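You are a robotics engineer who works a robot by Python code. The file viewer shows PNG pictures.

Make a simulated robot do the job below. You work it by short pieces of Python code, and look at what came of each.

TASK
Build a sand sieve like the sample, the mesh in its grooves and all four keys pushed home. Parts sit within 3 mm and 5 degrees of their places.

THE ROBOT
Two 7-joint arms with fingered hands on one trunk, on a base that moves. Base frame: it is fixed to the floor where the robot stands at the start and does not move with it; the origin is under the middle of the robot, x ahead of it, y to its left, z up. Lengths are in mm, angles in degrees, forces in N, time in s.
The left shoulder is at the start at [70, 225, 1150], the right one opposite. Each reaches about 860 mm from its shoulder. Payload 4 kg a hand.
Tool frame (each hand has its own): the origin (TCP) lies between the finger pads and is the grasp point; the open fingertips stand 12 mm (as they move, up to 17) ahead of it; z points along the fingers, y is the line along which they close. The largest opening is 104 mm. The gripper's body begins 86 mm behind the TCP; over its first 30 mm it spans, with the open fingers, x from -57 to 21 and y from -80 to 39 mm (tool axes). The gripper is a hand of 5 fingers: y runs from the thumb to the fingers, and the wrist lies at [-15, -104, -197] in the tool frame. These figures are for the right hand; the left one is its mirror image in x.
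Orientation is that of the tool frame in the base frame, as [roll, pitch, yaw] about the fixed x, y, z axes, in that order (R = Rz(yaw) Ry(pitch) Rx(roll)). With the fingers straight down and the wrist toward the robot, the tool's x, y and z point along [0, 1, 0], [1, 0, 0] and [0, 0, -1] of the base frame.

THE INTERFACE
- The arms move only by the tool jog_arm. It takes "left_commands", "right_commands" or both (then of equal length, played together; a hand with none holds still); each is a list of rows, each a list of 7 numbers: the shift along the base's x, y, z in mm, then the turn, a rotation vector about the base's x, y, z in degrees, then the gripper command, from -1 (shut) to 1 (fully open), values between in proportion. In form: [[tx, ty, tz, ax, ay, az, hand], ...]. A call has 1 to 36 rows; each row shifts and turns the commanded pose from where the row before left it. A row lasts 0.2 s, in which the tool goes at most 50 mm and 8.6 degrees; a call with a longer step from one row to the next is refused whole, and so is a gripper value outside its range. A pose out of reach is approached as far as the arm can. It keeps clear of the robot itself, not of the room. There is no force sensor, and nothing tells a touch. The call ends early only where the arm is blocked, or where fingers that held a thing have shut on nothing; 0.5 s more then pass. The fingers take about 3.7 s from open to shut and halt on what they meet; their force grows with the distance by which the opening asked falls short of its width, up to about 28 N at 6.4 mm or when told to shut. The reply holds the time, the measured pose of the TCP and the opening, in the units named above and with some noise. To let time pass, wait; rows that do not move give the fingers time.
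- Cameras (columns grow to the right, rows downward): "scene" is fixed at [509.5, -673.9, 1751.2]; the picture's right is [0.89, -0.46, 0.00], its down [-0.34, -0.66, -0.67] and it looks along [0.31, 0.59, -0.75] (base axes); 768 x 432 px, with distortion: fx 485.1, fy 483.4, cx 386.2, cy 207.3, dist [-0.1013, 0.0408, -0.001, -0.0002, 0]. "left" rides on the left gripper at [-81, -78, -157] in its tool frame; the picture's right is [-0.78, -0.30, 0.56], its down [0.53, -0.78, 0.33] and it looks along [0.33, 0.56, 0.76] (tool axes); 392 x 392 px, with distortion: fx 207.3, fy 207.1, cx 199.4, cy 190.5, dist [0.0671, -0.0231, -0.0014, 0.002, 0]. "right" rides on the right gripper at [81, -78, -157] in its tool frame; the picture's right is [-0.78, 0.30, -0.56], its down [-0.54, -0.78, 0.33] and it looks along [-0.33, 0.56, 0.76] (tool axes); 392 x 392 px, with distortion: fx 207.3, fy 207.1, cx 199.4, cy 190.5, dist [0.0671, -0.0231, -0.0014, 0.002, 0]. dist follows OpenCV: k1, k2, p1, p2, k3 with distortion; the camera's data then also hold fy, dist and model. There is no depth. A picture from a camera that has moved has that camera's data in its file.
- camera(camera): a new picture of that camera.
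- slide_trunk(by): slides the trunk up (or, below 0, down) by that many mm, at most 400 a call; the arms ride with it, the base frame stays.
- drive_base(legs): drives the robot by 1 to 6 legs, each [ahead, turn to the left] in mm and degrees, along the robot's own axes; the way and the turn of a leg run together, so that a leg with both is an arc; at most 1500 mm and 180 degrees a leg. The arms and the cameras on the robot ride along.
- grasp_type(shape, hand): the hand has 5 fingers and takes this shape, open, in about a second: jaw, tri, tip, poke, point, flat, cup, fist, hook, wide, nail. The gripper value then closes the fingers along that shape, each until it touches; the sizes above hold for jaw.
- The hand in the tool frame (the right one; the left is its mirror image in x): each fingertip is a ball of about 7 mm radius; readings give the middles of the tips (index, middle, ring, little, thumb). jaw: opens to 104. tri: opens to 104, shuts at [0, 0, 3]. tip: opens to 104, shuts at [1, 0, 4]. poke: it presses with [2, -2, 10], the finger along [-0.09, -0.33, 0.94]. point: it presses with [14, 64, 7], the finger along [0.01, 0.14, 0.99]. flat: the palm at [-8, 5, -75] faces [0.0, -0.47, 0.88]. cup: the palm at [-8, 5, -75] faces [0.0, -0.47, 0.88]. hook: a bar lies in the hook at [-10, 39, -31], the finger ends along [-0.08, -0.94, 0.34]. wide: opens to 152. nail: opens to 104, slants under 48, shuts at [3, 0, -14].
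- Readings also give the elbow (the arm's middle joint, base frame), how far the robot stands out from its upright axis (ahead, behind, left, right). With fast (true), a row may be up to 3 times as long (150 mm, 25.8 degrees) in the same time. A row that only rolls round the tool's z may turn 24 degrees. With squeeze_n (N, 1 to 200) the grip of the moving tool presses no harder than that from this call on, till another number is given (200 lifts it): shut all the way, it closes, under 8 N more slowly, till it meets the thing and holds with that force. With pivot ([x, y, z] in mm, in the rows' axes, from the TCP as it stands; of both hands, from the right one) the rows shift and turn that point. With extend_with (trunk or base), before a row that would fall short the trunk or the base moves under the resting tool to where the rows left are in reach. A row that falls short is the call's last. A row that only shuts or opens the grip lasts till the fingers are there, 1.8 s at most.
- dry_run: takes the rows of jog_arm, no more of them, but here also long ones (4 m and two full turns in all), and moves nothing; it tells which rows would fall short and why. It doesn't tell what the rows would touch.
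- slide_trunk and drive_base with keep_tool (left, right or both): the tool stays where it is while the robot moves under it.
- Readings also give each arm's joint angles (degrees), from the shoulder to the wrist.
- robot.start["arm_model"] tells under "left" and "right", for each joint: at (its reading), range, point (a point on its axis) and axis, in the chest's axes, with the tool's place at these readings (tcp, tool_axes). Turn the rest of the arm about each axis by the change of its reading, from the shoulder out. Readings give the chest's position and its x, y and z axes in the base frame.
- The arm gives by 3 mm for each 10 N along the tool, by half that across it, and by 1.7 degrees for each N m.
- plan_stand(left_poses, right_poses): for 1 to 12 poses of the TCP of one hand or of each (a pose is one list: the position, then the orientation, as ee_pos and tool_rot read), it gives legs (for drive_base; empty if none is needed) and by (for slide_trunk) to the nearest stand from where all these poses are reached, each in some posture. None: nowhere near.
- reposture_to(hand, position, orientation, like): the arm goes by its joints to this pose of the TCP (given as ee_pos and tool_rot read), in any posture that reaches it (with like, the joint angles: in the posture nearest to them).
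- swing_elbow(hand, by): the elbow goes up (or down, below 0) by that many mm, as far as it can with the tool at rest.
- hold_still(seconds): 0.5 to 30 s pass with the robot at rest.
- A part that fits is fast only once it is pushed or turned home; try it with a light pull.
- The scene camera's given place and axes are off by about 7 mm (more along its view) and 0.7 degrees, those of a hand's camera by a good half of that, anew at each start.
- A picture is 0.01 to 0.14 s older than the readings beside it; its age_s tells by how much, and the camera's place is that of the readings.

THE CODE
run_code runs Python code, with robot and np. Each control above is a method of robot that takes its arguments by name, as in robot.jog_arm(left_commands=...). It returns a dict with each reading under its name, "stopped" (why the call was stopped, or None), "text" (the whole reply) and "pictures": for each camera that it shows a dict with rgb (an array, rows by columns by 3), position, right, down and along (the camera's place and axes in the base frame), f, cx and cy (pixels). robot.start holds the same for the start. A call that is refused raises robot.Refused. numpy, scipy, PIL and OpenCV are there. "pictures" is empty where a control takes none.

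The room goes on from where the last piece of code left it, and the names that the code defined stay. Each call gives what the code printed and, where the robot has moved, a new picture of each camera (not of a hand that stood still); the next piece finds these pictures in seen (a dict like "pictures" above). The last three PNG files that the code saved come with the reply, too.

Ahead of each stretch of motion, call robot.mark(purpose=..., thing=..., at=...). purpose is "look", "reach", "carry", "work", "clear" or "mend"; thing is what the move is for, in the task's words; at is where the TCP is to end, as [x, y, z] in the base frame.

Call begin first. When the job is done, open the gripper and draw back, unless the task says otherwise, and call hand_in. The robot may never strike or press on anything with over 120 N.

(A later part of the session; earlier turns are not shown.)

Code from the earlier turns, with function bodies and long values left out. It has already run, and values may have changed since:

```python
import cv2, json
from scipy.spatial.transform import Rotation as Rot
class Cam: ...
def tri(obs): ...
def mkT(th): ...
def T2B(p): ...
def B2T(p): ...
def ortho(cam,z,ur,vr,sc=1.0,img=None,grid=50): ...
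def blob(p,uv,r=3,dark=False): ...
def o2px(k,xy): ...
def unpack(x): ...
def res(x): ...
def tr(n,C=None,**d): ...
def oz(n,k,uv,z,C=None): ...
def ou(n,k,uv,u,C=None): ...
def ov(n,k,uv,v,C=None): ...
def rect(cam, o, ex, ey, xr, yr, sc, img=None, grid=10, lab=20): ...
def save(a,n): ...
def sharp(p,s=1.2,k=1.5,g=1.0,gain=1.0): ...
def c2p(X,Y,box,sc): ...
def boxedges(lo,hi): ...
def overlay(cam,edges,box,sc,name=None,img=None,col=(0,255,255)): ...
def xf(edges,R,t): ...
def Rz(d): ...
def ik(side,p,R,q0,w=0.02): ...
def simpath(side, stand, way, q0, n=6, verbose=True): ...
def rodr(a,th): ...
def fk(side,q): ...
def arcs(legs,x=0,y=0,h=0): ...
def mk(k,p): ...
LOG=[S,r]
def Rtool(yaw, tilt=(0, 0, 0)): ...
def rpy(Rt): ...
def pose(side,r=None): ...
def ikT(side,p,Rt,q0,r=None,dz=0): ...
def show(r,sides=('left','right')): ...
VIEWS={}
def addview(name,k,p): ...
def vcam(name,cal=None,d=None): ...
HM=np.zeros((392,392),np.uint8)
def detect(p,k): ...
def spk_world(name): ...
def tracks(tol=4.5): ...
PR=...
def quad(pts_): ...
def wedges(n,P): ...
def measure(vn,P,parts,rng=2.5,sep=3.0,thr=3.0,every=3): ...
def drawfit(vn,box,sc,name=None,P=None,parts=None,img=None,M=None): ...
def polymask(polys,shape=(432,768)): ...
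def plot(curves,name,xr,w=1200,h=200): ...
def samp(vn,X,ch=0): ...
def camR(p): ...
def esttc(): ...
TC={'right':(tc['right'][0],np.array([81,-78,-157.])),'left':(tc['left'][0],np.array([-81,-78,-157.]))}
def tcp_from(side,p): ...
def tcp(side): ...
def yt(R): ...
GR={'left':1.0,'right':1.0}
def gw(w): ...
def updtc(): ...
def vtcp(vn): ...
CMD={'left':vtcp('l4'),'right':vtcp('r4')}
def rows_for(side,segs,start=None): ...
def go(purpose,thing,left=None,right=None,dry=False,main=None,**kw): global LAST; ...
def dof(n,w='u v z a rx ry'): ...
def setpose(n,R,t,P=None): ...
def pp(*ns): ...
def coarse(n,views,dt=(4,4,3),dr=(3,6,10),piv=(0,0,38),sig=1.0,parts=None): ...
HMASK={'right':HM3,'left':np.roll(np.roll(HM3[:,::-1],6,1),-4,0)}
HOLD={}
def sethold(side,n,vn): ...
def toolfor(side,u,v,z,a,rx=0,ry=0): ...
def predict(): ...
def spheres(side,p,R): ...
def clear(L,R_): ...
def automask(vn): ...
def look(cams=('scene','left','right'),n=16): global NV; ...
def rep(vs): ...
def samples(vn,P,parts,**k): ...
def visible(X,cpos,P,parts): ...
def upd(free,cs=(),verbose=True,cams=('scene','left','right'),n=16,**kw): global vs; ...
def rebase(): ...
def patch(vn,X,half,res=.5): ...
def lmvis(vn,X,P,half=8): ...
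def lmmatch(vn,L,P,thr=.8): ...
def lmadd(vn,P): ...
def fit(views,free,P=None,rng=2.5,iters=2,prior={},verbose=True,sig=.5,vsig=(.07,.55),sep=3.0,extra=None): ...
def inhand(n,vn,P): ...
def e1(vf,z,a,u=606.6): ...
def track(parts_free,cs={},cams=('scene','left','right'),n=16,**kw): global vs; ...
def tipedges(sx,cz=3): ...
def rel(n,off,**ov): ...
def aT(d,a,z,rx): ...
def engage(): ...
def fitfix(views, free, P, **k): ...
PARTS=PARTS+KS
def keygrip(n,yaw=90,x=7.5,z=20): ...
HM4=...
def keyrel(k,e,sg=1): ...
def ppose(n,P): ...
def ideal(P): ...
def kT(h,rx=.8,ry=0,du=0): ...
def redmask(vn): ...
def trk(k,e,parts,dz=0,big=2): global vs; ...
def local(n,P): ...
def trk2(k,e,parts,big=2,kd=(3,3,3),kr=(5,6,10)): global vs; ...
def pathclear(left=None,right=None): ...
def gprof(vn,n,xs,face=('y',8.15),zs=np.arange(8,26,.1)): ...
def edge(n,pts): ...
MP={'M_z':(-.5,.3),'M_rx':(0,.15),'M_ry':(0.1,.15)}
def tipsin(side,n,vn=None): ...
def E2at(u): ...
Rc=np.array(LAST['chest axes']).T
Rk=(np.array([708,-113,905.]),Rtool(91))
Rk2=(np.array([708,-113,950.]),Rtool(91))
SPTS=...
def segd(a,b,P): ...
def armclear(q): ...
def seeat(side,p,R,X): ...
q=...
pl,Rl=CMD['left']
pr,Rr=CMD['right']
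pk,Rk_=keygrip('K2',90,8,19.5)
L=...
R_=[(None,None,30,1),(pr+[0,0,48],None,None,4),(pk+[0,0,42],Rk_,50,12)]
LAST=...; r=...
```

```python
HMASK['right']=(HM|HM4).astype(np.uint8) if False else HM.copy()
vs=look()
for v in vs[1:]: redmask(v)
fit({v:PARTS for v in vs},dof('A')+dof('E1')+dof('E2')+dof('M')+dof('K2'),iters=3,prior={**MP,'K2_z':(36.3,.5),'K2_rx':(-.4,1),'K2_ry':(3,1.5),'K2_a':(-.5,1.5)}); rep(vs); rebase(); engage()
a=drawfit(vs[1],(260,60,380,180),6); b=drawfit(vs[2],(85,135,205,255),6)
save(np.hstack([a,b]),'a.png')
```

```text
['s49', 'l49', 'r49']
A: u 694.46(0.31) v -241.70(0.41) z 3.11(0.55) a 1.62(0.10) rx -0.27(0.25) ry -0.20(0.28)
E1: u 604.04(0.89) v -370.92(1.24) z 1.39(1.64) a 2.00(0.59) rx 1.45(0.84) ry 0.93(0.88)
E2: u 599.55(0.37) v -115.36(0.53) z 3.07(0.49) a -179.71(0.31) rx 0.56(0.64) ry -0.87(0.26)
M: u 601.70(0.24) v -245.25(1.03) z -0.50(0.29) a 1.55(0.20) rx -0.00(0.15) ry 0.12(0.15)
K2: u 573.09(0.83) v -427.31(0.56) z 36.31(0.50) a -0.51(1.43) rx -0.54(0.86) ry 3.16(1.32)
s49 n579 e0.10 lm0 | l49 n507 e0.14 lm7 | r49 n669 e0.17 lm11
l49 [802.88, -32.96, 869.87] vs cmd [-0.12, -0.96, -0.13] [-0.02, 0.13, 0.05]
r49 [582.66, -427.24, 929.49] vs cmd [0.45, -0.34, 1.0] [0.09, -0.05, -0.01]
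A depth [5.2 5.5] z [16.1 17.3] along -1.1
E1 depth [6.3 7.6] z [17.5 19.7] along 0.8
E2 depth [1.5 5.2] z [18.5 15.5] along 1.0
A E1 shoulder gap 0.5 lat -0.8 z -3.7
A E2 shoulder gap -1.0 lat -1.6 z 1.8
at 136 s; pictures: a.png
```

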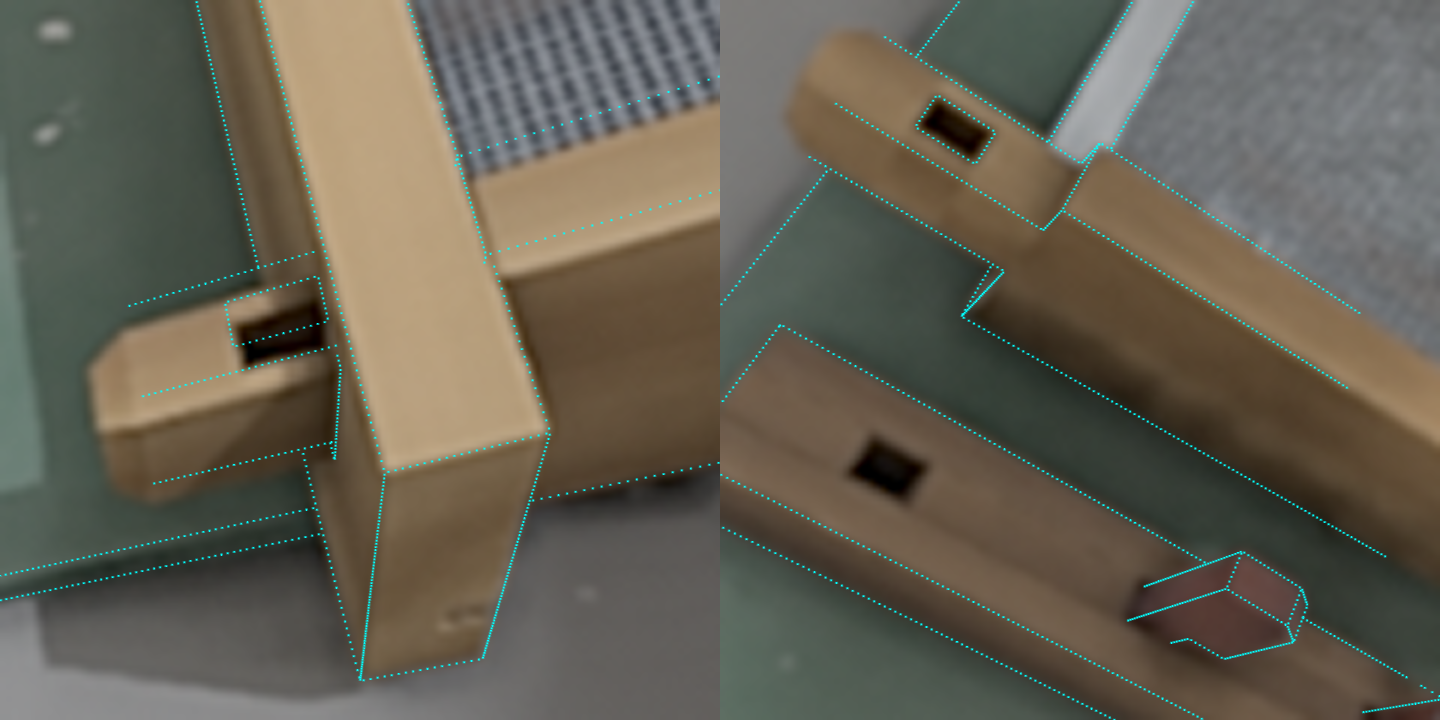

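```python
JOINTS=[('A','E1'),('A','E2')]; GROOVED=['A','E1','E2']
def cons(Q):
    r=[]; P_={n:ppose(n,Q) for n in set(GROOVED+['M']+[x for j in JOINTS for x in j])}
    for s_,e in JOINTS:
        Rn,tn=P_[s_]; Re,te=P_[e]; d=Rn.T@Re[:,0]; o=(Re@[0,0,39.0]+te-tn)@Rn; l=o-d*o[0]/d[0]
        r+=[(abs(l[1])-128)/.35,(l[2]-39.1)/.3,np.degrees(d[1])/1.5,np.degrees(d[2])/1.2,np.degrees((Rn.T@Re[:,2])[1])/.9]
    R,t=P_['M']
    for n,cs in(('A',[(88,-120),(88,120)]),('B',[(-88,-120),(-88,120)]),('E1',[(-85,-123),(85,-123)]),('E2',[(-85,123),(85,123)])):
        if n in GROOVED:
            Rn,tn=P_[n]; l=(np.array([(a,b,20.5) for a,b in cs])@R.T+t-tn)@Rn; r+=list((l[:,2]-17.2)/.6)
    return r
def fromrel(n,src,off,da=0):
    R,t=ppose(src,PR); setpose(n,R@Rz(da),t+R@np.array(off,float))
fromrel('E2','A',(-93,128,0),180); fromrel('E1','A',(-93.5,-128,0),0)
fit({v:PARTS for v in vs},dof('A')+dof('E1')+dof('E2')+dof('M'),iters=3,prior=MP,extra=cons); rep(vs); rebase(); engage()
a=drawfit(vs[1],(260,60,380,180),6); b=drawfit(vs[2],(165,30,285,150),6)
save(np.hstack([a,b]),'a.png')
```

```text
A: u 694.35(0.28) v -241.79(0.29) z 2.61(0.29) a 1.61(0.10) rx -0.07(0.13) ry -0.14(0.26)
E1: u 604.83(0.34) v -371.87(0.55) z 2.83(0.47) a 1.69(0.17) rx 0.99(0.56) ry 0.06(0.24)
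E2: u 598.02(0.28) v -116.53(0.57) z 2.37(0.27) a -178.89(0.17) rx -1.46(0.49) ry -0.10(0.14)
M: u 601.72(0.23) v -245.29(1.00) z -0.55(0.24) a 1.56(0.20) rx -0.05(0.12) ry 0.08(0.13)
s49 n574 e0.10 lm0 | l49 n538 e0.11 lm16 | r49 n681 e0.20 lm11
l49 [802.84, -33.1, 870.01] vs cmd [-0.04, -0.14, 0.13] [0.02, 0.03, 0.01]
r49 [582.67, -427.21, 929.49] vs cmd [0.0, 0.03, -0.0] [-0.01, 0.0, 0.01]
A depth [5.3 5.5] z [17.2 17.3] along -1.0
E1 depth [6.  6.4] z [17.3 17.1] along 0.3
E2 depth [3.2 4.6] z [17.6 17.2] along -0.3
A E1 shoulder gap 0.2 lat 0.1 z -0.1
A E2 shoulder gap -0.1 lat 0.1 z -0.1
at 136 s; pictures: a.png
```

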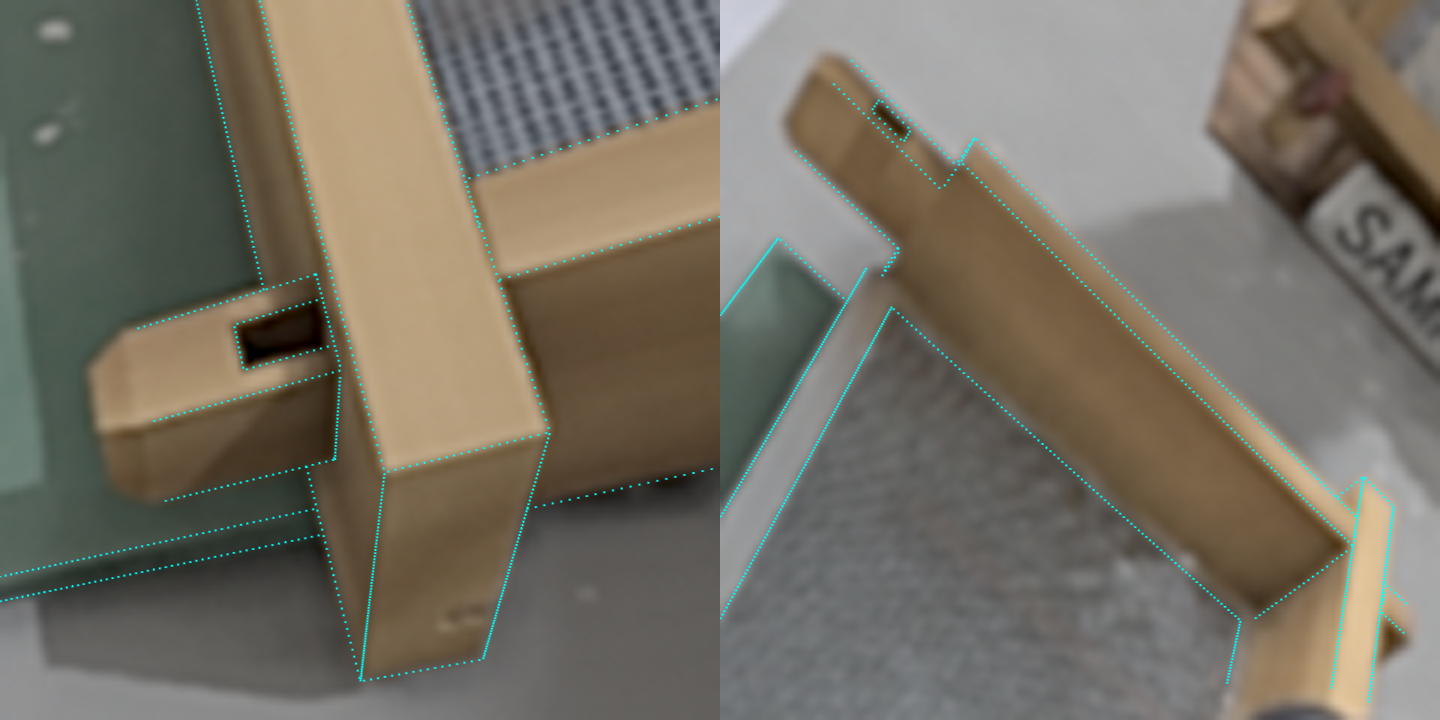

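```python
pk,Rk_=keygrip('K2',90,8.3,19.5)
r=go('reach','second key',right=[(pk+[0,0,22],Rk_,18,9,'lin'),(pk,Rk_,18,7)],squeeze_n=10)
HMASK['right']=HM4.copy()
vs=look(('right',)); redmask(vs[0]); fit({v:PARTS for v in vs},dof('K2','u v'),iters=2); rep(vs); print(tipsin('right','K2',vs[0]))
drawfit(vs[0],(140,170,250,280),7,'a.png');
```

```text
t 139.2 stopped None | []
right [ 582.8 -426.1  887.2] err [-0.2  0.7  0.6] (89.99, [0.11, -0.05, -0.0]) w 16.7 q [79, 53, -108, 106, 112, -44, -67] elb [ 385. -716. 1211.]
['r50']
K2: u 574.72(0.89) v -425.67(0.63)
r50 n836 e0.20 lm17
r50 [582.56, -426.18, 887.19] vs cmd [-0.39, 0.62, 0.54] [0.08, -0.03, 0.03]
[[  5.4  15.   19.5]
 [ 12.3  -4.9  70.4]
 [ 28.1  -8.2  79.5]
 [ 40.3  -9.1  86.4]
 [  6.4 -17.7  20.7]]
at 139 s; pictures: scene, right, a.png
```

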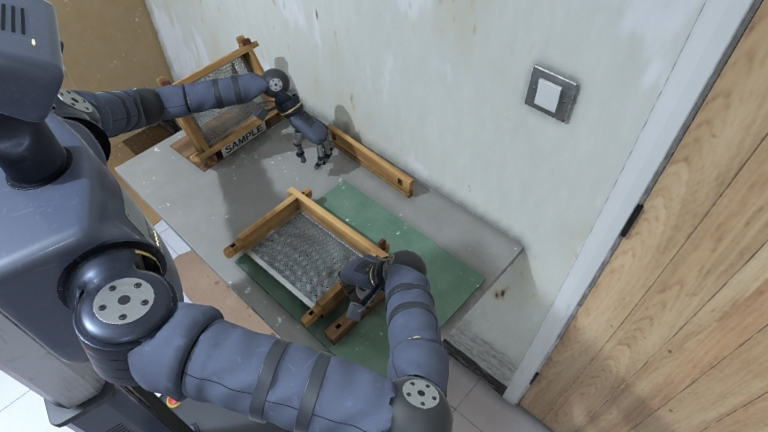

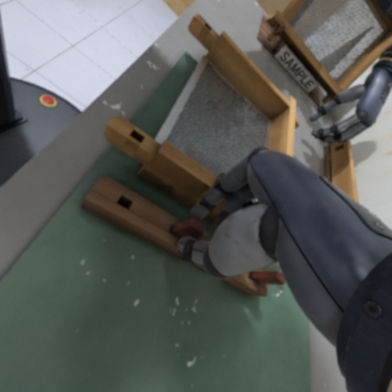

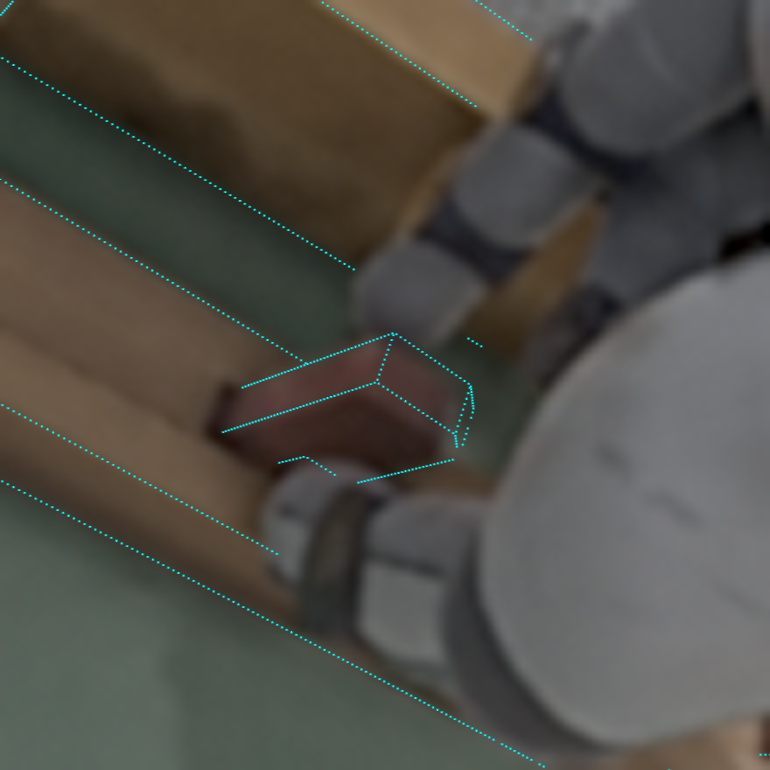

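```python
PR.update(K2_u=573.1,K2_v=-427.1)
CMD['right']=vtcp(vs[0]); sethold('right','K2',vs[0]); pr,Rr=CMD['right']
r=go('carry','second key',right=[(None,None,0,1),(pr+[1,0,40],None,None,5,'lin'),(pr+[2,2,75],None,None,2,'lin')],squeeze_n=10)
vs=look(('right',)); redmask(vs[0]); predict(); print(LAST['right_fingertips'])
coarse('K2',vs,dt=(2,2,1),dr=(8,6,12),piv=(8,0,19.5)); fit({v:PARTS for v in vs},dof('K2'),iters=2); rep(vs); print(tipsin('right','K2',vs[0]))
drawfit(vs[0],(130,170,240,280),7,'a.png');
```

```text
t 141.9 stopped None | []
right [ 584.9 -423.5  960.9] err [ 0.3  0.7 -1.2] (89.89, [-0.12, 0.31, -0.0]) w 4.6 q [86, 56, -104, 112, 114, -52, -60] elb [ 375. -725. 1242.]
['r51']
[[0.8, 7.6, 4.2], [-7.8, -1.8, -58.2], [-25.1, -3.8, -65.7], [-37.2, -4.9, -70.8], [0.3, -9.0, 3.5]]
coarse K2 [ 1.1  2.  -1.  -2.1  2.2  2.3] 318 297
K2: u 575.57(2.04) v -425.35(2.19) z 111.00(3.87) a 2.42(3.10) rx -2.67(2.69) ry 4.87(2.51)
r51 n739 e0.20 lm19
r51 [584.43, -424.91, 961.75] vs cmd [-0.13, -0.73, -0.44] [-0.32, 0.34, -0.08]
[[  6.7   6.9  19.7]
 [  9.8  -5.3  82.1]
 [ 26.4  -8.4  90.9]
 [ 38.  -10.2  96.8]
 [  6.5  -9.8  19.7]]
at 142 s; pictures: scene, right, a.png
```

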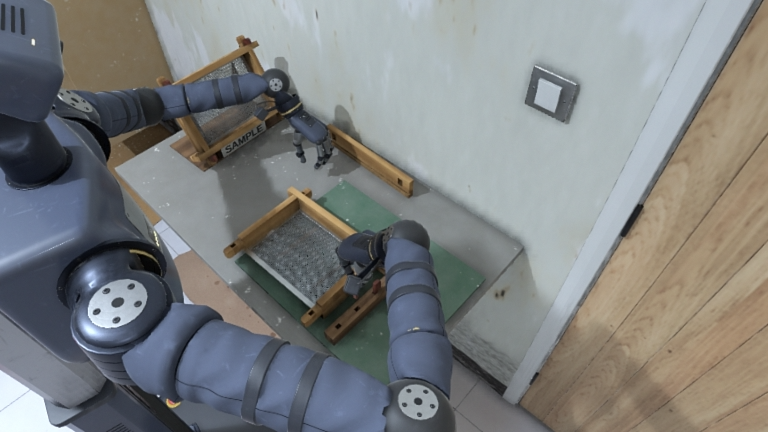

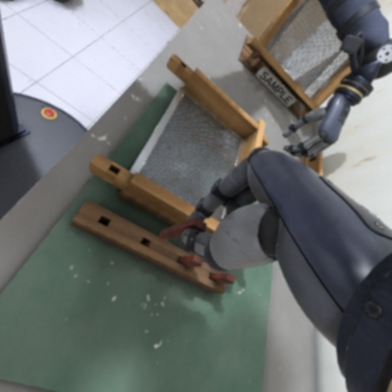

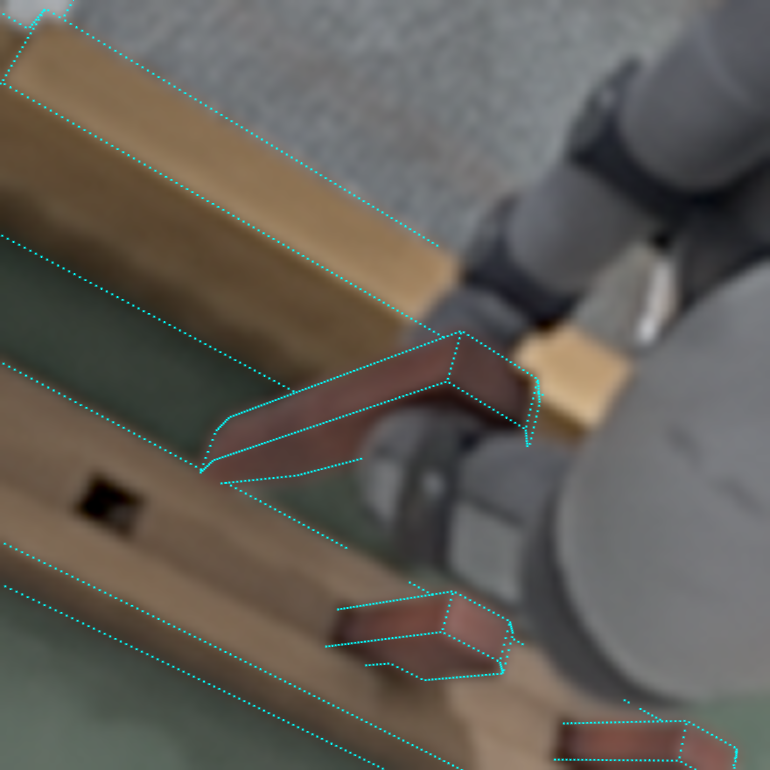

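```python
rebase()
def keyat(e,far,x,y,h,roll=0,side='right',pitch=0):
    # tip's back at x (outward), y (toward table +v), h above the tenon top; roll about table u
    Re,te=ppose(e,PR); s=1 if (Re[0,0]>0)==far else -1; Ro=Re@Rz(0 if s>0 else 180); sy=1 if far else -1
    tip=te+Ro@[x,sy*y,PR['tz1']+h]; Rk=Ro@Rot.from_rotvec(np.radians([sy*roll,pitch,0])).as_matrix(); tk=tip+Rk@[0,0,PR['kL']]
    n,Rh,th=HOLD[side]; R=Rk@Rh.T; return tk-R@th,R
p1,R1=keyat('E2',True,102.8,0,15); print(p1,yt(R1))
R_=[(p1+[0,-10,12],R1,None,11),(p1,R1,None,2)]
print(pathclear(None,R_))
r=go('carry','second key',right=R_)
def ktrack(k,e,parts,cs=True,kd=(3,3,3),kr=(5,5,8),pr={}):
    global vs
    vs=look(); predict()
    for v in vs[1:]: redmask(v)
    if cs: coarse(k,vs[1:],dt=kd,dr=kr,piv=(5,0,0))
    fit({v:PARTS for v in vs},sum([dof(n) for n in parts+[k]],[]),iters=3,prior={**MP,**pr},extra=cons); rep(vs); rebase(); engage(); keyrel(k,e)
def kdraw(k,half=48,sc=8,name='a.png',z=-12):
    R,t=ppose(k,PR); ims=[]
    for v in vs[1:]:
        c=np.clip(vcam(v).proj(T2B(np.array([t+R@[5,0,z]])))[0].round().astype(int),half,392-half); ims.append(drawfit(v,(c[0]-half,c[1]-half,c[0]+half,c[1]+half),sc))
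    save(np.hstack(ims),name)
ktrack('K2','E2',['A','E2','M']); kdraw('K2')
```

```text
[ 707.5 -112.2  953.4] (88.74, [0.87, -4.7, -0.04])
[352, 338, 311, 278, 245, 212, 179, 147, 117, 89, 68, 57, 52, 48]
t 144.9 stopped None | []
right [ 709.  -112.1  952.7] err [ 1.5  0.1 -0.7] (88.63, [0.61, -5.17, -0.03]) w 4.6 q [85, 1, -104, 78, 104, -40, -34] elb [ 561. -482. 1223.]
['s52', 'l52', 'r52']
coarse K2 [-0.3 -2.9 -1.6 -5.   4.4  5. ] 639 506
A: u 694.40(0.28) v -241.96(0.20) z 2.45(0.19) a 1.65(0.08) rx -0.11(0.08) ry 0.33(0.26)
E2: u 597.90(0.31) v -116.33(0.66) z 2.27(0.36) a -179.03(0.16) rx -1.15(0.56) ry 0.06(0.20)
M: u 601.72(0.26) v -244.81(0.32) z -0.60(0.21) a 1.58(0.20) rx -0.07(0.10) ry 0.10(0.12)
K2: u 699.98(0.20) v -113.74(0.32) z 102.88(0.35) a 3.69(1.54) rx -1.62(0.54) ry -2.30(0.36)
s52 n413 e0.10 lm0 | l52 n416 e0.22 lm5 | r52 n487 e0.15 lm13
l52 [802.75, -32.6, 869.9] vs cmd [-0.1, 0.5, -0.1] [-0.04, 0.01, -0.01]
r52 [707.47, -112.66, 953.09] vs cmd [0.0, -0.44, -0.35] [-0.19, -0.38, -0.12]
A depth [5.1 5.4] z [17.2 17.3] along -0.3
E1 depth [5.6 5.9] z [17.3 17.1] along 0.4
E2 depth [3.4 5.2] z [17.4 17.4] along -0.3
A E1 shoulder gap 0.6 lat -0.0 z -0.1
A E2 shoulder gap 0.1 lat 0.1 z -0.2
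K2 in E2 tip [103.4  -1.5  16.2] neck [102.   -1.2  50.9] top [100.8  -0.9  79.9] yaw 2.7
at 145 s; pictures: scene, right, a.png
```

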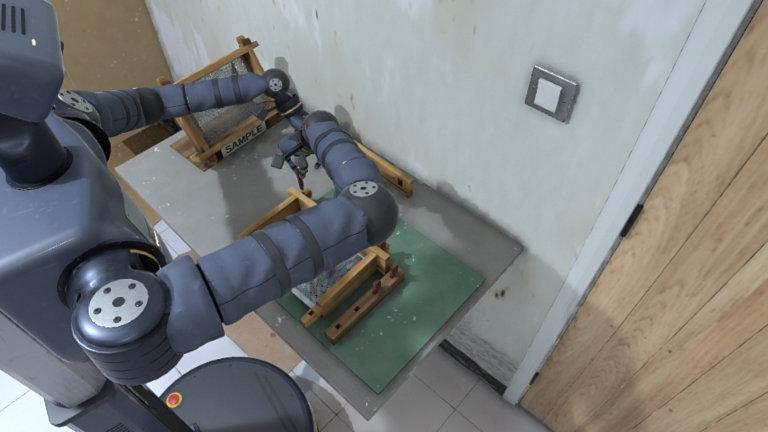

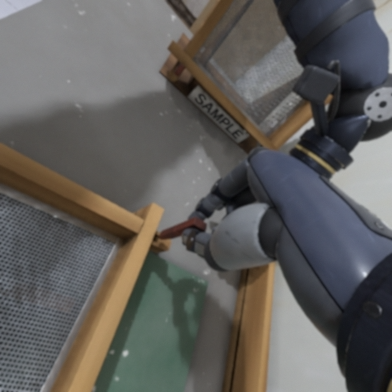

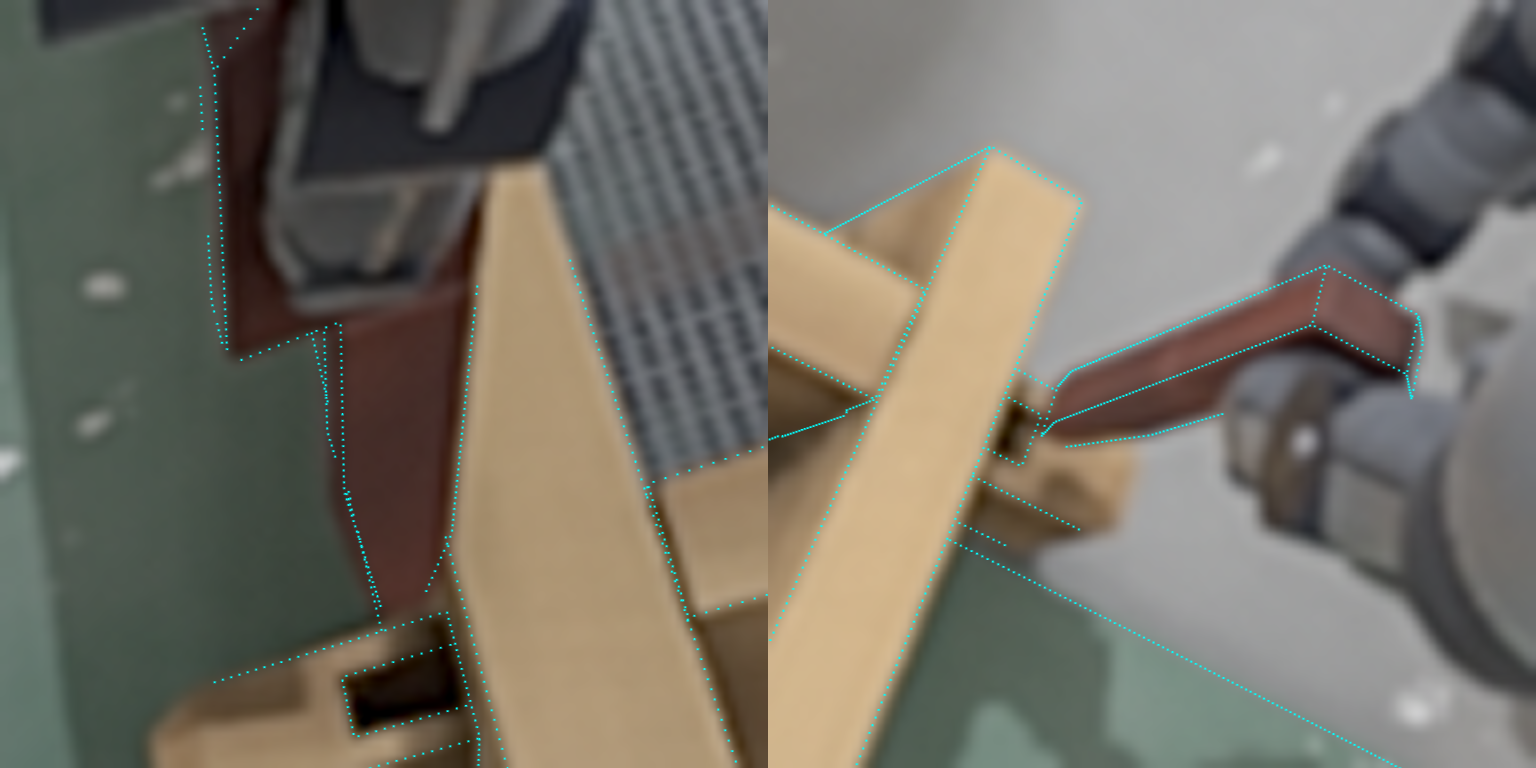

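```python
def keyfind(e,far,thing,x=102.8,side='right'):
    w=[keyat(e,far,x,-1.7,1.5,-2.5,side)+(None,4),keyat(e,far,x,-1.3,-1.2,-2.5,side)+(None,2),keyat(e,far,x,1.3,-3.2,-2.5,side)+(None,5,'lin'),keyat(e,far,x,0.3,-5,-1.5,side)+(None,2)]
    return go('work',thing,**{side:w})
r=keyfind('E2',True,'second key')
ktrack('K2','E2',['A','E2','M'],kd=(2,2,3),kr=(3,3,4)); kdraw('K2')
```

```text
t 147.7 stopped None | []
right [ 709.9 -107.8  933.5] err [0.7 2.9 2. ] (86.01, [-0.22, -3.08, 0.0]) w 4.9 q [83, 0, -104, 75, 104, -40, -32] elb [ 560. -473. 1216.]
['s53', 'l53', 'r53']
coarse K2 [-0.5  0.7  3.  -0.4  1.9  2.7] 469 426
A: u 695.09(0.39) v -242.06(0.21) z 1.72(0.21) a 1.97(0.12) rx -0.49(0.09) ry 0.81(0.30)
E2: u 597.87(0.32) v -117.17(0.52) z 1.44(0.36) a -178.67(0.19) rx -1.72(0.46) ry 0.37(0.22)
M: u 602.34(0.26) v -245.18(0.31) z -0.86(0.22) a 2.11(0.20) rx -0.23(0.10) ry 0.19(0.12)
K2: u 700.56(0.22) v -111.39(0.40) z 84.60(0.62) a 1.99(3.15) rx -1.51(0.93) ry -1.15(0.81)
s53 n404 e0.20 lm0 | l53 n369 e0.20 lm8 | r53 n451 e0.20 lm12
l53 [802.42, -32.83, 870.36] vs cmd [-0.33, -0.23, 0.46] [0.03, 0.05, 0.03]
r53 [708.78, -109.02, 934.23] vs cmd [-0.38, 1.69, 2.73] [0.23, -0.15, 0.18]
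A depth [5.4 4.8] z [17.1 18.1] along 0.2
E1 depth [6.7 5.4] z [17.5 17. ] along 2.2
E2 depth [3.4 5.8] z [17.3 18. ] along 0.3
A E1 shoulder gap 2.4 lat 0.0 z -0.2
A E2 shoulder gap 0.3 lat 0.1 z -0.1
K2 in E2 tip [103.1   1.   -0.6] neck [102.2   0.9  34.1] top [101.4   0.8  63.1] yaw 0.7
at 148 s; pictures: scene, right, a.png
```

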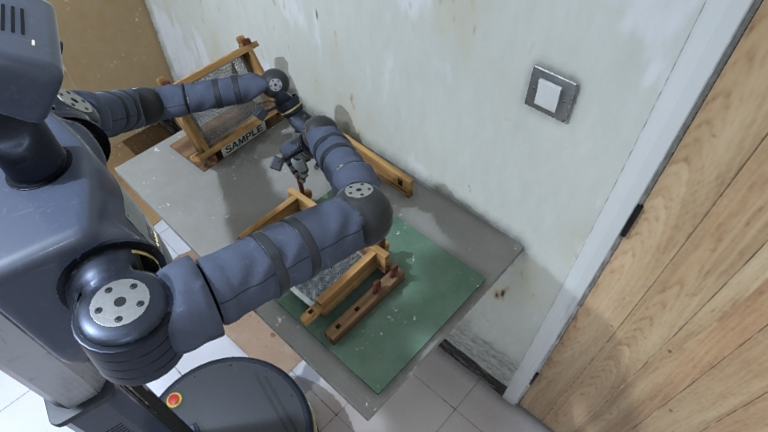

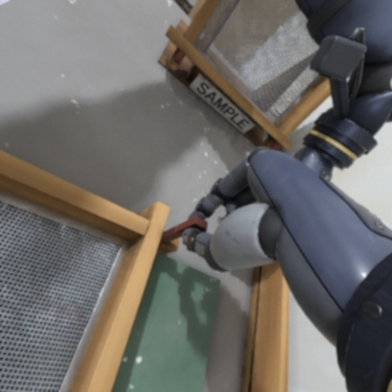

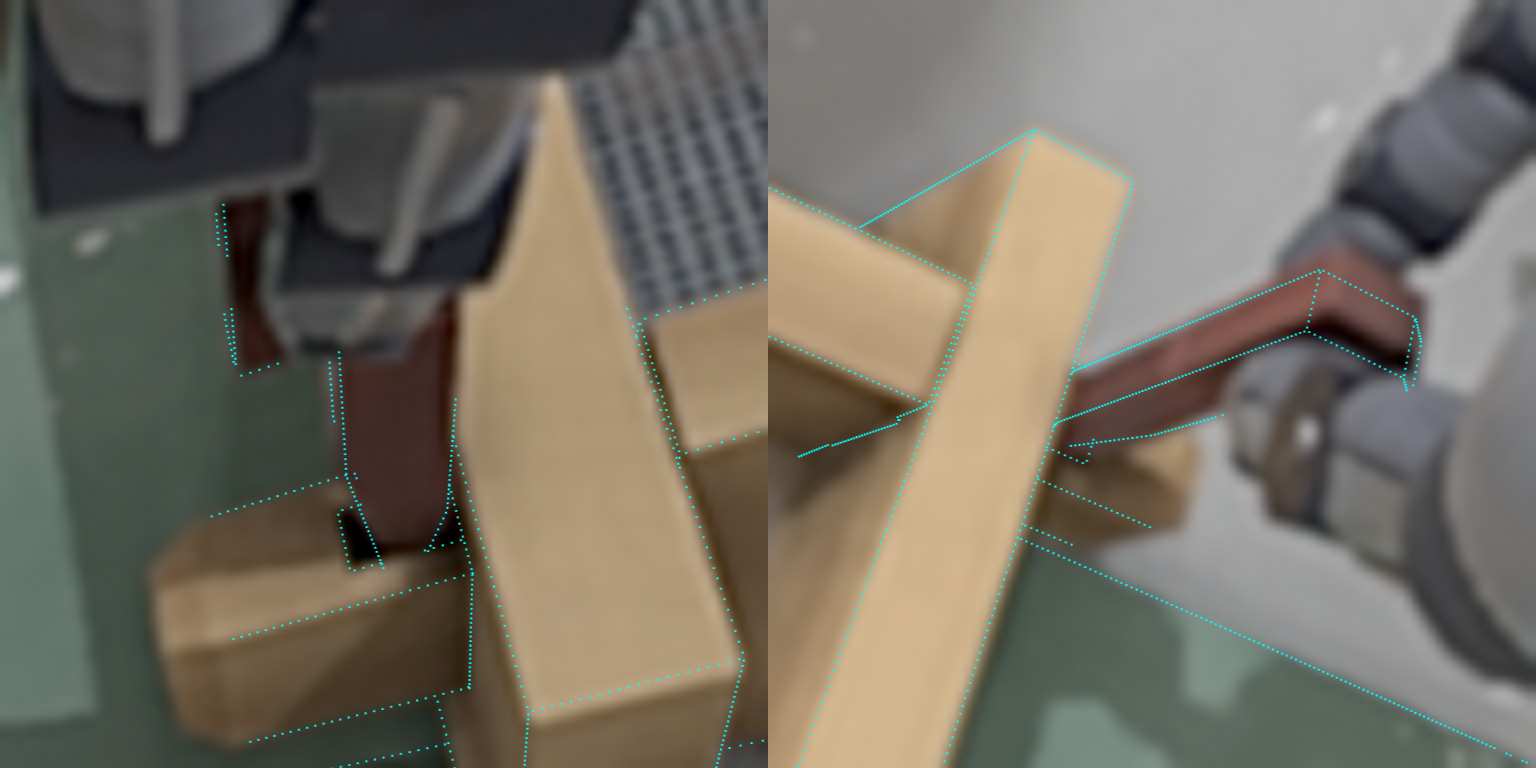

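```python
sv=dict(PR)
best=None
for rx in(-4,-6,-8):
    PR.update(sv); Re,te=ppose('E2',PR); Ro=Re@Rz(180); tip=te+Ro@[103,-1,PR['tz1']]; Rk=Rot.from_rotvec(np.radians([rx,-1,0])).as_matrix()@Rz(2); setpose('K2',Rk,tip+Rk@[0,0,PR['kL']])
    Ms=fit({v:PARTS for v in vs[1:]},dof('K2'),iters=3); keyrel('K2','E2')
kdraw('K2')
save(np.hstack([cv2.resize(sharp(VIEWS[v]['p'],1.2,1,.7)[195:265,150:220],None,fx=11,fy=11,interpolation=cv2.INTER_CUBIC) for v in('r52','r53')]),'b.png')
print(LOG[-2]['right_fingertips'],LAST['right_fingertips'])
```

```text
K2: u 700.72(0.26) v -110.70(0.37) z 85.83(0.49) a 2.71(2.15) rx -4.96(0.82) ry -1.24(0.94)
l53 n378 e0.20 lm8 | r53 n451 e0.20 lm12
K2 in E2 tip [103.3  -0.4   0.7] neck [102.4   1.6  35.4] top [101.6   3.2  64.3] yaw 1.4
K2: u 700.70(0.25) v -110.72(0.36) z 85.78(0.48) a 2.61(2.13) rx -5.12(0.82) ry -1.14(0.88)
l53 n377 e0.20 lm8 | r53 n454 e0.20 lm11
K2 in E2 tip [103.2  -0.5   0.7] neck [102.3   1.5  35.3] top [101.6   3.3  64.3] yaw 1.3
K2: u 702.12(0.32) v -109.44(0.35) z 85.73(0.63) a 7.38(1.87) rx -9.08(0.79) ry 0.52(0.89)
l53 n380 e0.20 lm8 | r53 n459 e0.20 lm12
K2 in E2 tip [103.6  -1.7   0.9] neck [103.8   2.8  35.3] top [104.    6.5  64.1] yaw 6.1
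[[0.8, 7.6, 4.2], [-7.8, -1.8, -58.2], [-25.1, -3.8, -65.7], [-37.2, -4.9, -70.8], [0.3, -9.0, 3.5]] [[1.1, 9.0, 4.1], [-7.8, -1.8, -58.2], [-25.1, -3.8, -65.7], [-37.2, -4.9, -70.8], [-0.2, -8.5, 2.3]]
at 148 s; pictures: a.png, b.png
```

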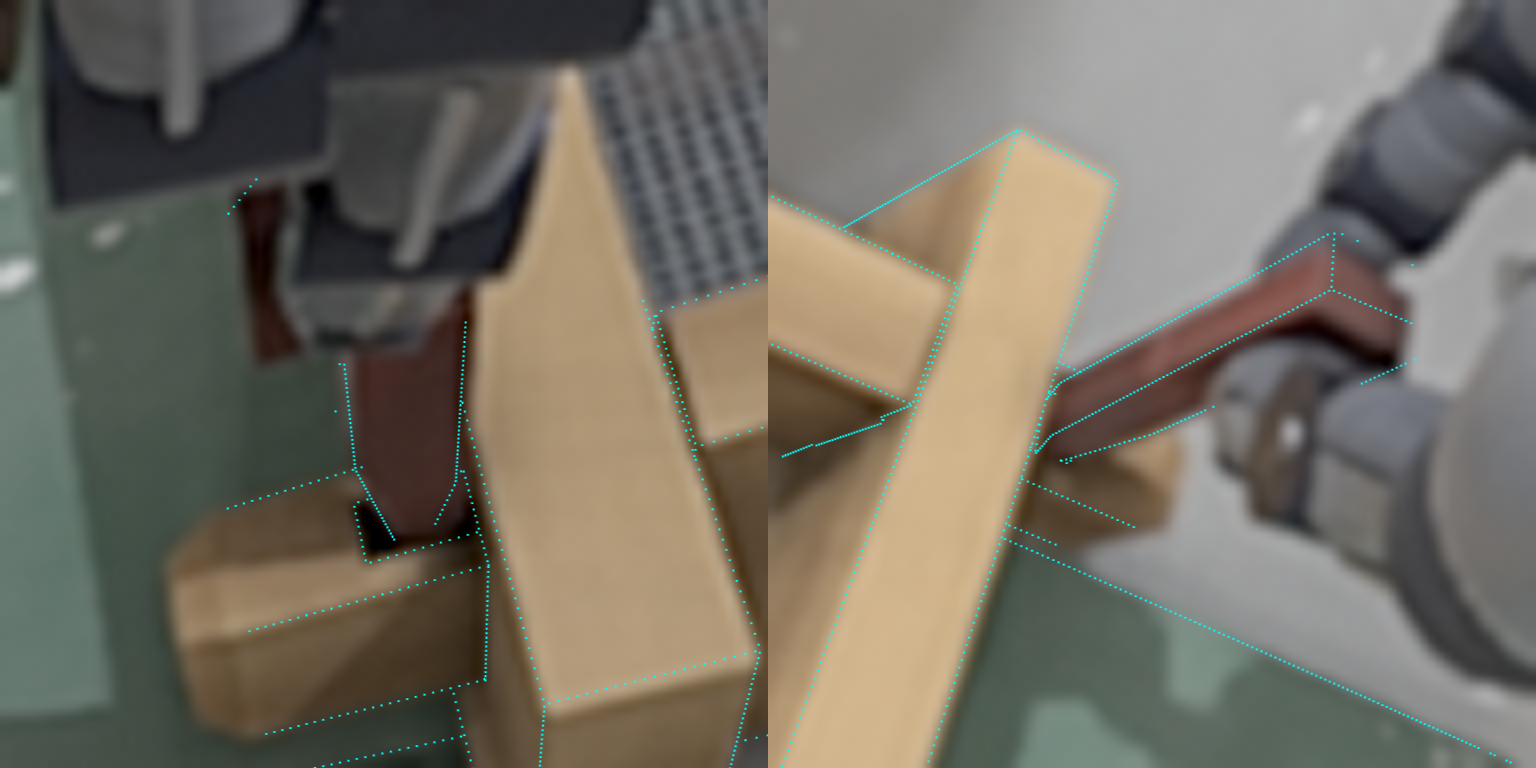

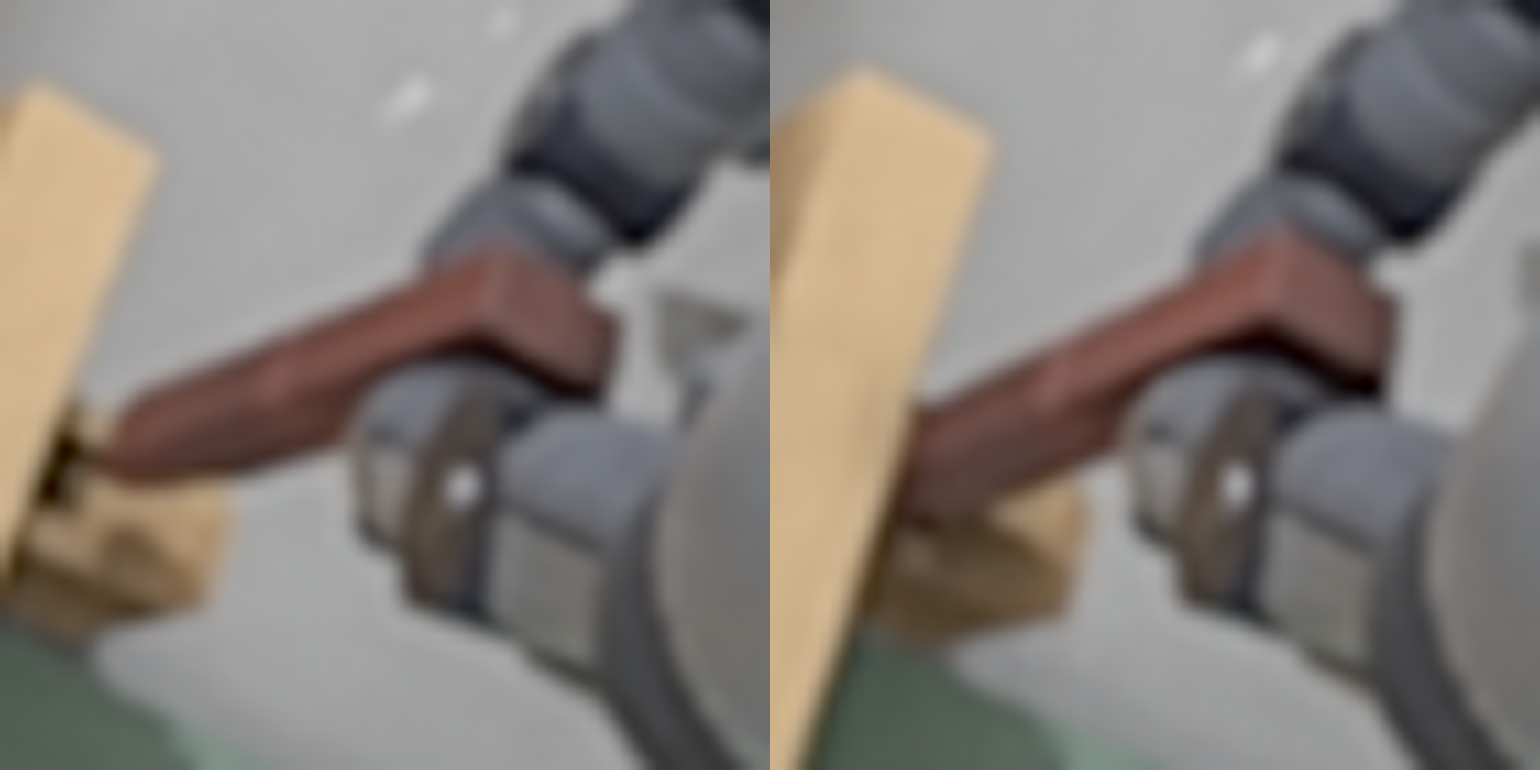

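```python
Re,te=ppose('E2',PR); Ro=Re@Rz(180); tip=te+Ro@[103.2,-1.1,PR['tz1']+.5]; Rk=Rot.from_rotvec(np.radians([-6.5,-1,0])).as_matrix()@Rz(2.5); setpose('K2',Rk,tip+Rk@[0,0,PR['kL']]); rebase()
pr,Rr=CMD['right']
r=go('work','second key',right=[(pr+[0,0,3.6],None,None,4,'lin')])
ktrack('K2','E2',['A','E2','M'],kd=(2,3,4),kr=(6,3,4)); kdraw('K2')
```

```text
t 148.7 stopped None | []
right [ 709.4 -108.1  936.6] err [ 0.6  1.  -1.2] (86.04, [-0.18, -3.13, -0.0]) w 4.5 q [83, 0, -104, 75, 104, -40, -32] elb [ 560. -475. 1217.]
['s54', 'l54', 'r54']
coarse K2 [-1.2 -1.6  1.2  1.2 -0.9  3.9] 623 575
A: u 694.33(0.30) v -242.30(0.20) z 2.50(0.20) a 1.64(0.08) rx -0.09(0.08) ry 0.63(0.28)
E2: u 597.82(0.31) v -116.95(0.44) z 2.71(0.35) a -178.74(0.18) rx -0.28(0.39) ry 0.14(0.21)
M: u 601.75(0.26) v -245.09(0.28) z -0.51(0.21) a 1.70(0.19) rx -0.03(0.10) ry 0.11(0.12)
K2: u 700.38(0.20) v -110.82(0.35) z 87.78(0.49) a 2.77(1.76) rx -5.86(0.83) ry -1.09(0.51)
s54 n436 e0.10 lm0 | l54 n384 e0.20 lm7 | r54 n454 e0.14 lm10
l54 [802.55, -32.72, 870.16] vs cmd [0.14, 0.13, -0.18] [-0.0, 0.01, 0.01]
r54 [708.25, -109.17, 936.77] vs cmd [-0.53, -0.14, -1.05] [0.05, -0.05, 0.03]
A depth [5.4 5.1] z [17.2 17.4] along -0.1
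E1 depth [6. 6.] z [17.3 17.1] along 0.7
E2 depth [4.2 5.5] z [17.1 17.3] along -0.1
A E1 shoulder gap 0.7 lat -0.4 z -0.1
A E2 shoulder gap 0.4 lat -0.4 z -0.0
K2 in E2 tip [103.1   0.1   1. ] neck [102.5   3.4  35.5] top [101.9   6.3  64.4] yaw 1.5
at 149 s; pictures: scene, a.png
```

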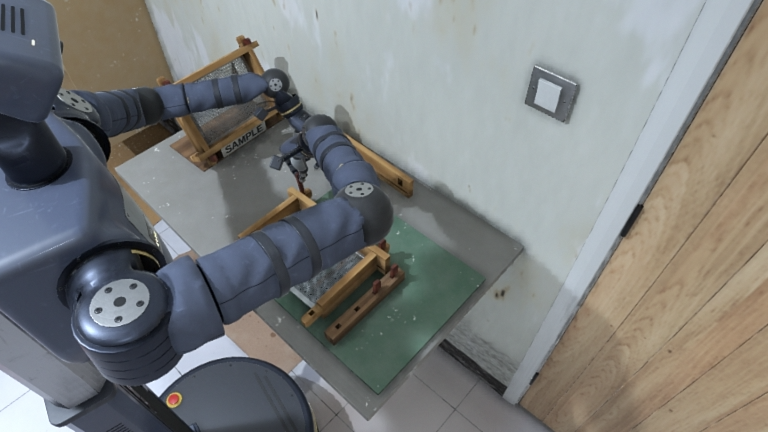

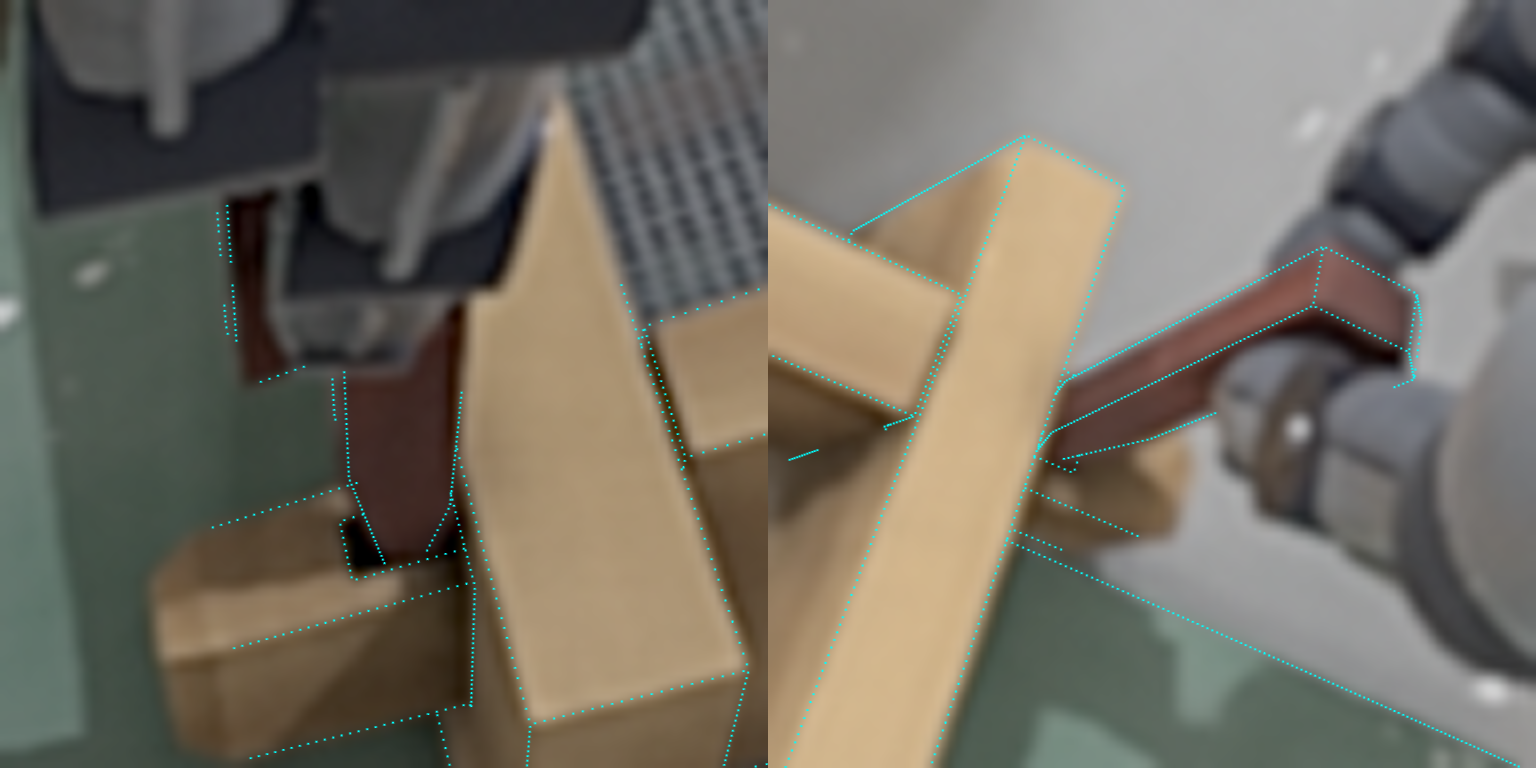

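```python
def rectE(vn,e,P,far=True,x0=96,x1=122,y0=-14,y1=12,sc=22,dz=0):
    Re,te=ppose(e,P); s=1 if (Re[0,0]>0)==far else -1; Ro=Re@Rz(0 if s>0 else 180); sy=1 if far else -1
    xs=np.arange(x0,x1,1/sc); ys=np.arange(y1,y0,-1/sc); X,Y=np.meshgrid(xs,ys); W=np.stack([X,sy*Y,np.full_like(X,P['tz1']+dz)],-1).reshape(-1,3)@Ro.T+te
    uv=vcam(vn).proj(T2B(W)).reshape(X.shape+(2,)).astype(np.float32); a=cv2.remap(sharp(VIEWS[vn]['p'],1.2,1,.6),uv[...,0],uv[...,1],cv2.INTER_CUBIC)
    f=cv2.remap(VIEWS[vn]['p']['f32'],uv[...,0],uv[...,1],cv2.INTER_CUBIC)
    for y in(-3.95,3.95,-8.1,8.1):
        for x in np.arange(100.9,112,1.07): cv2.circle(a,(int((x-x0)*sc),int((y1-y)*sc)),1,(0,255,255),-1)
    return a,f,xs,ys
P53=dict(PR); P53.update(E2_u=597.87,E2_v=-117.17,E2_z=1.44,E2_a=-178.67,E2_rx=-1.72,E2_ry=.37)
P52=dict(PR); P52.update(E2_u=597.9,E2_v=-116.33,E2_z=2.27,E2_a=-179.03,E2_rx=-1.15,E2_ry=.06)
rows=[]
for k in 'lr':
    o=[rectE(k+n,'E2',P) for n,P in(('52',P52),('53',P53),('54',PR))]; rows.append(np.hstack([q[0] for q in o]))
    if k=='l':
        for q in o[1:]:
            _,f,xs,ys=q
            for xa,xb in((105.5,107.5),(110.2,110.8)):
                pr_=f[:,(xs>xa)&(xs<xb),0].mean(1); print([int(np.interp(y,ys[::-1],pr_[::-1])) for y in np.arange(0,7,.5)])
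save(np.vstack(rows),'a.png')
```

```text
[31, 29, 27, 25, 23, 20, 21, 27, 37, 47, 55, 59, 59, 58]
[4, 4, 3, 3, 3, 11, 25, 48, 68, 89, 104, 112, 117, 115]
[30, 29, 27, 26, 23, 21, 21, 24, 30, 37, 44, 46, 47, 46]
[4, 3, 2, 3, 4, 14, 26, 46, 63, 82, 95, 104, 108, 108]
at 149 s; pictures: a.png
```

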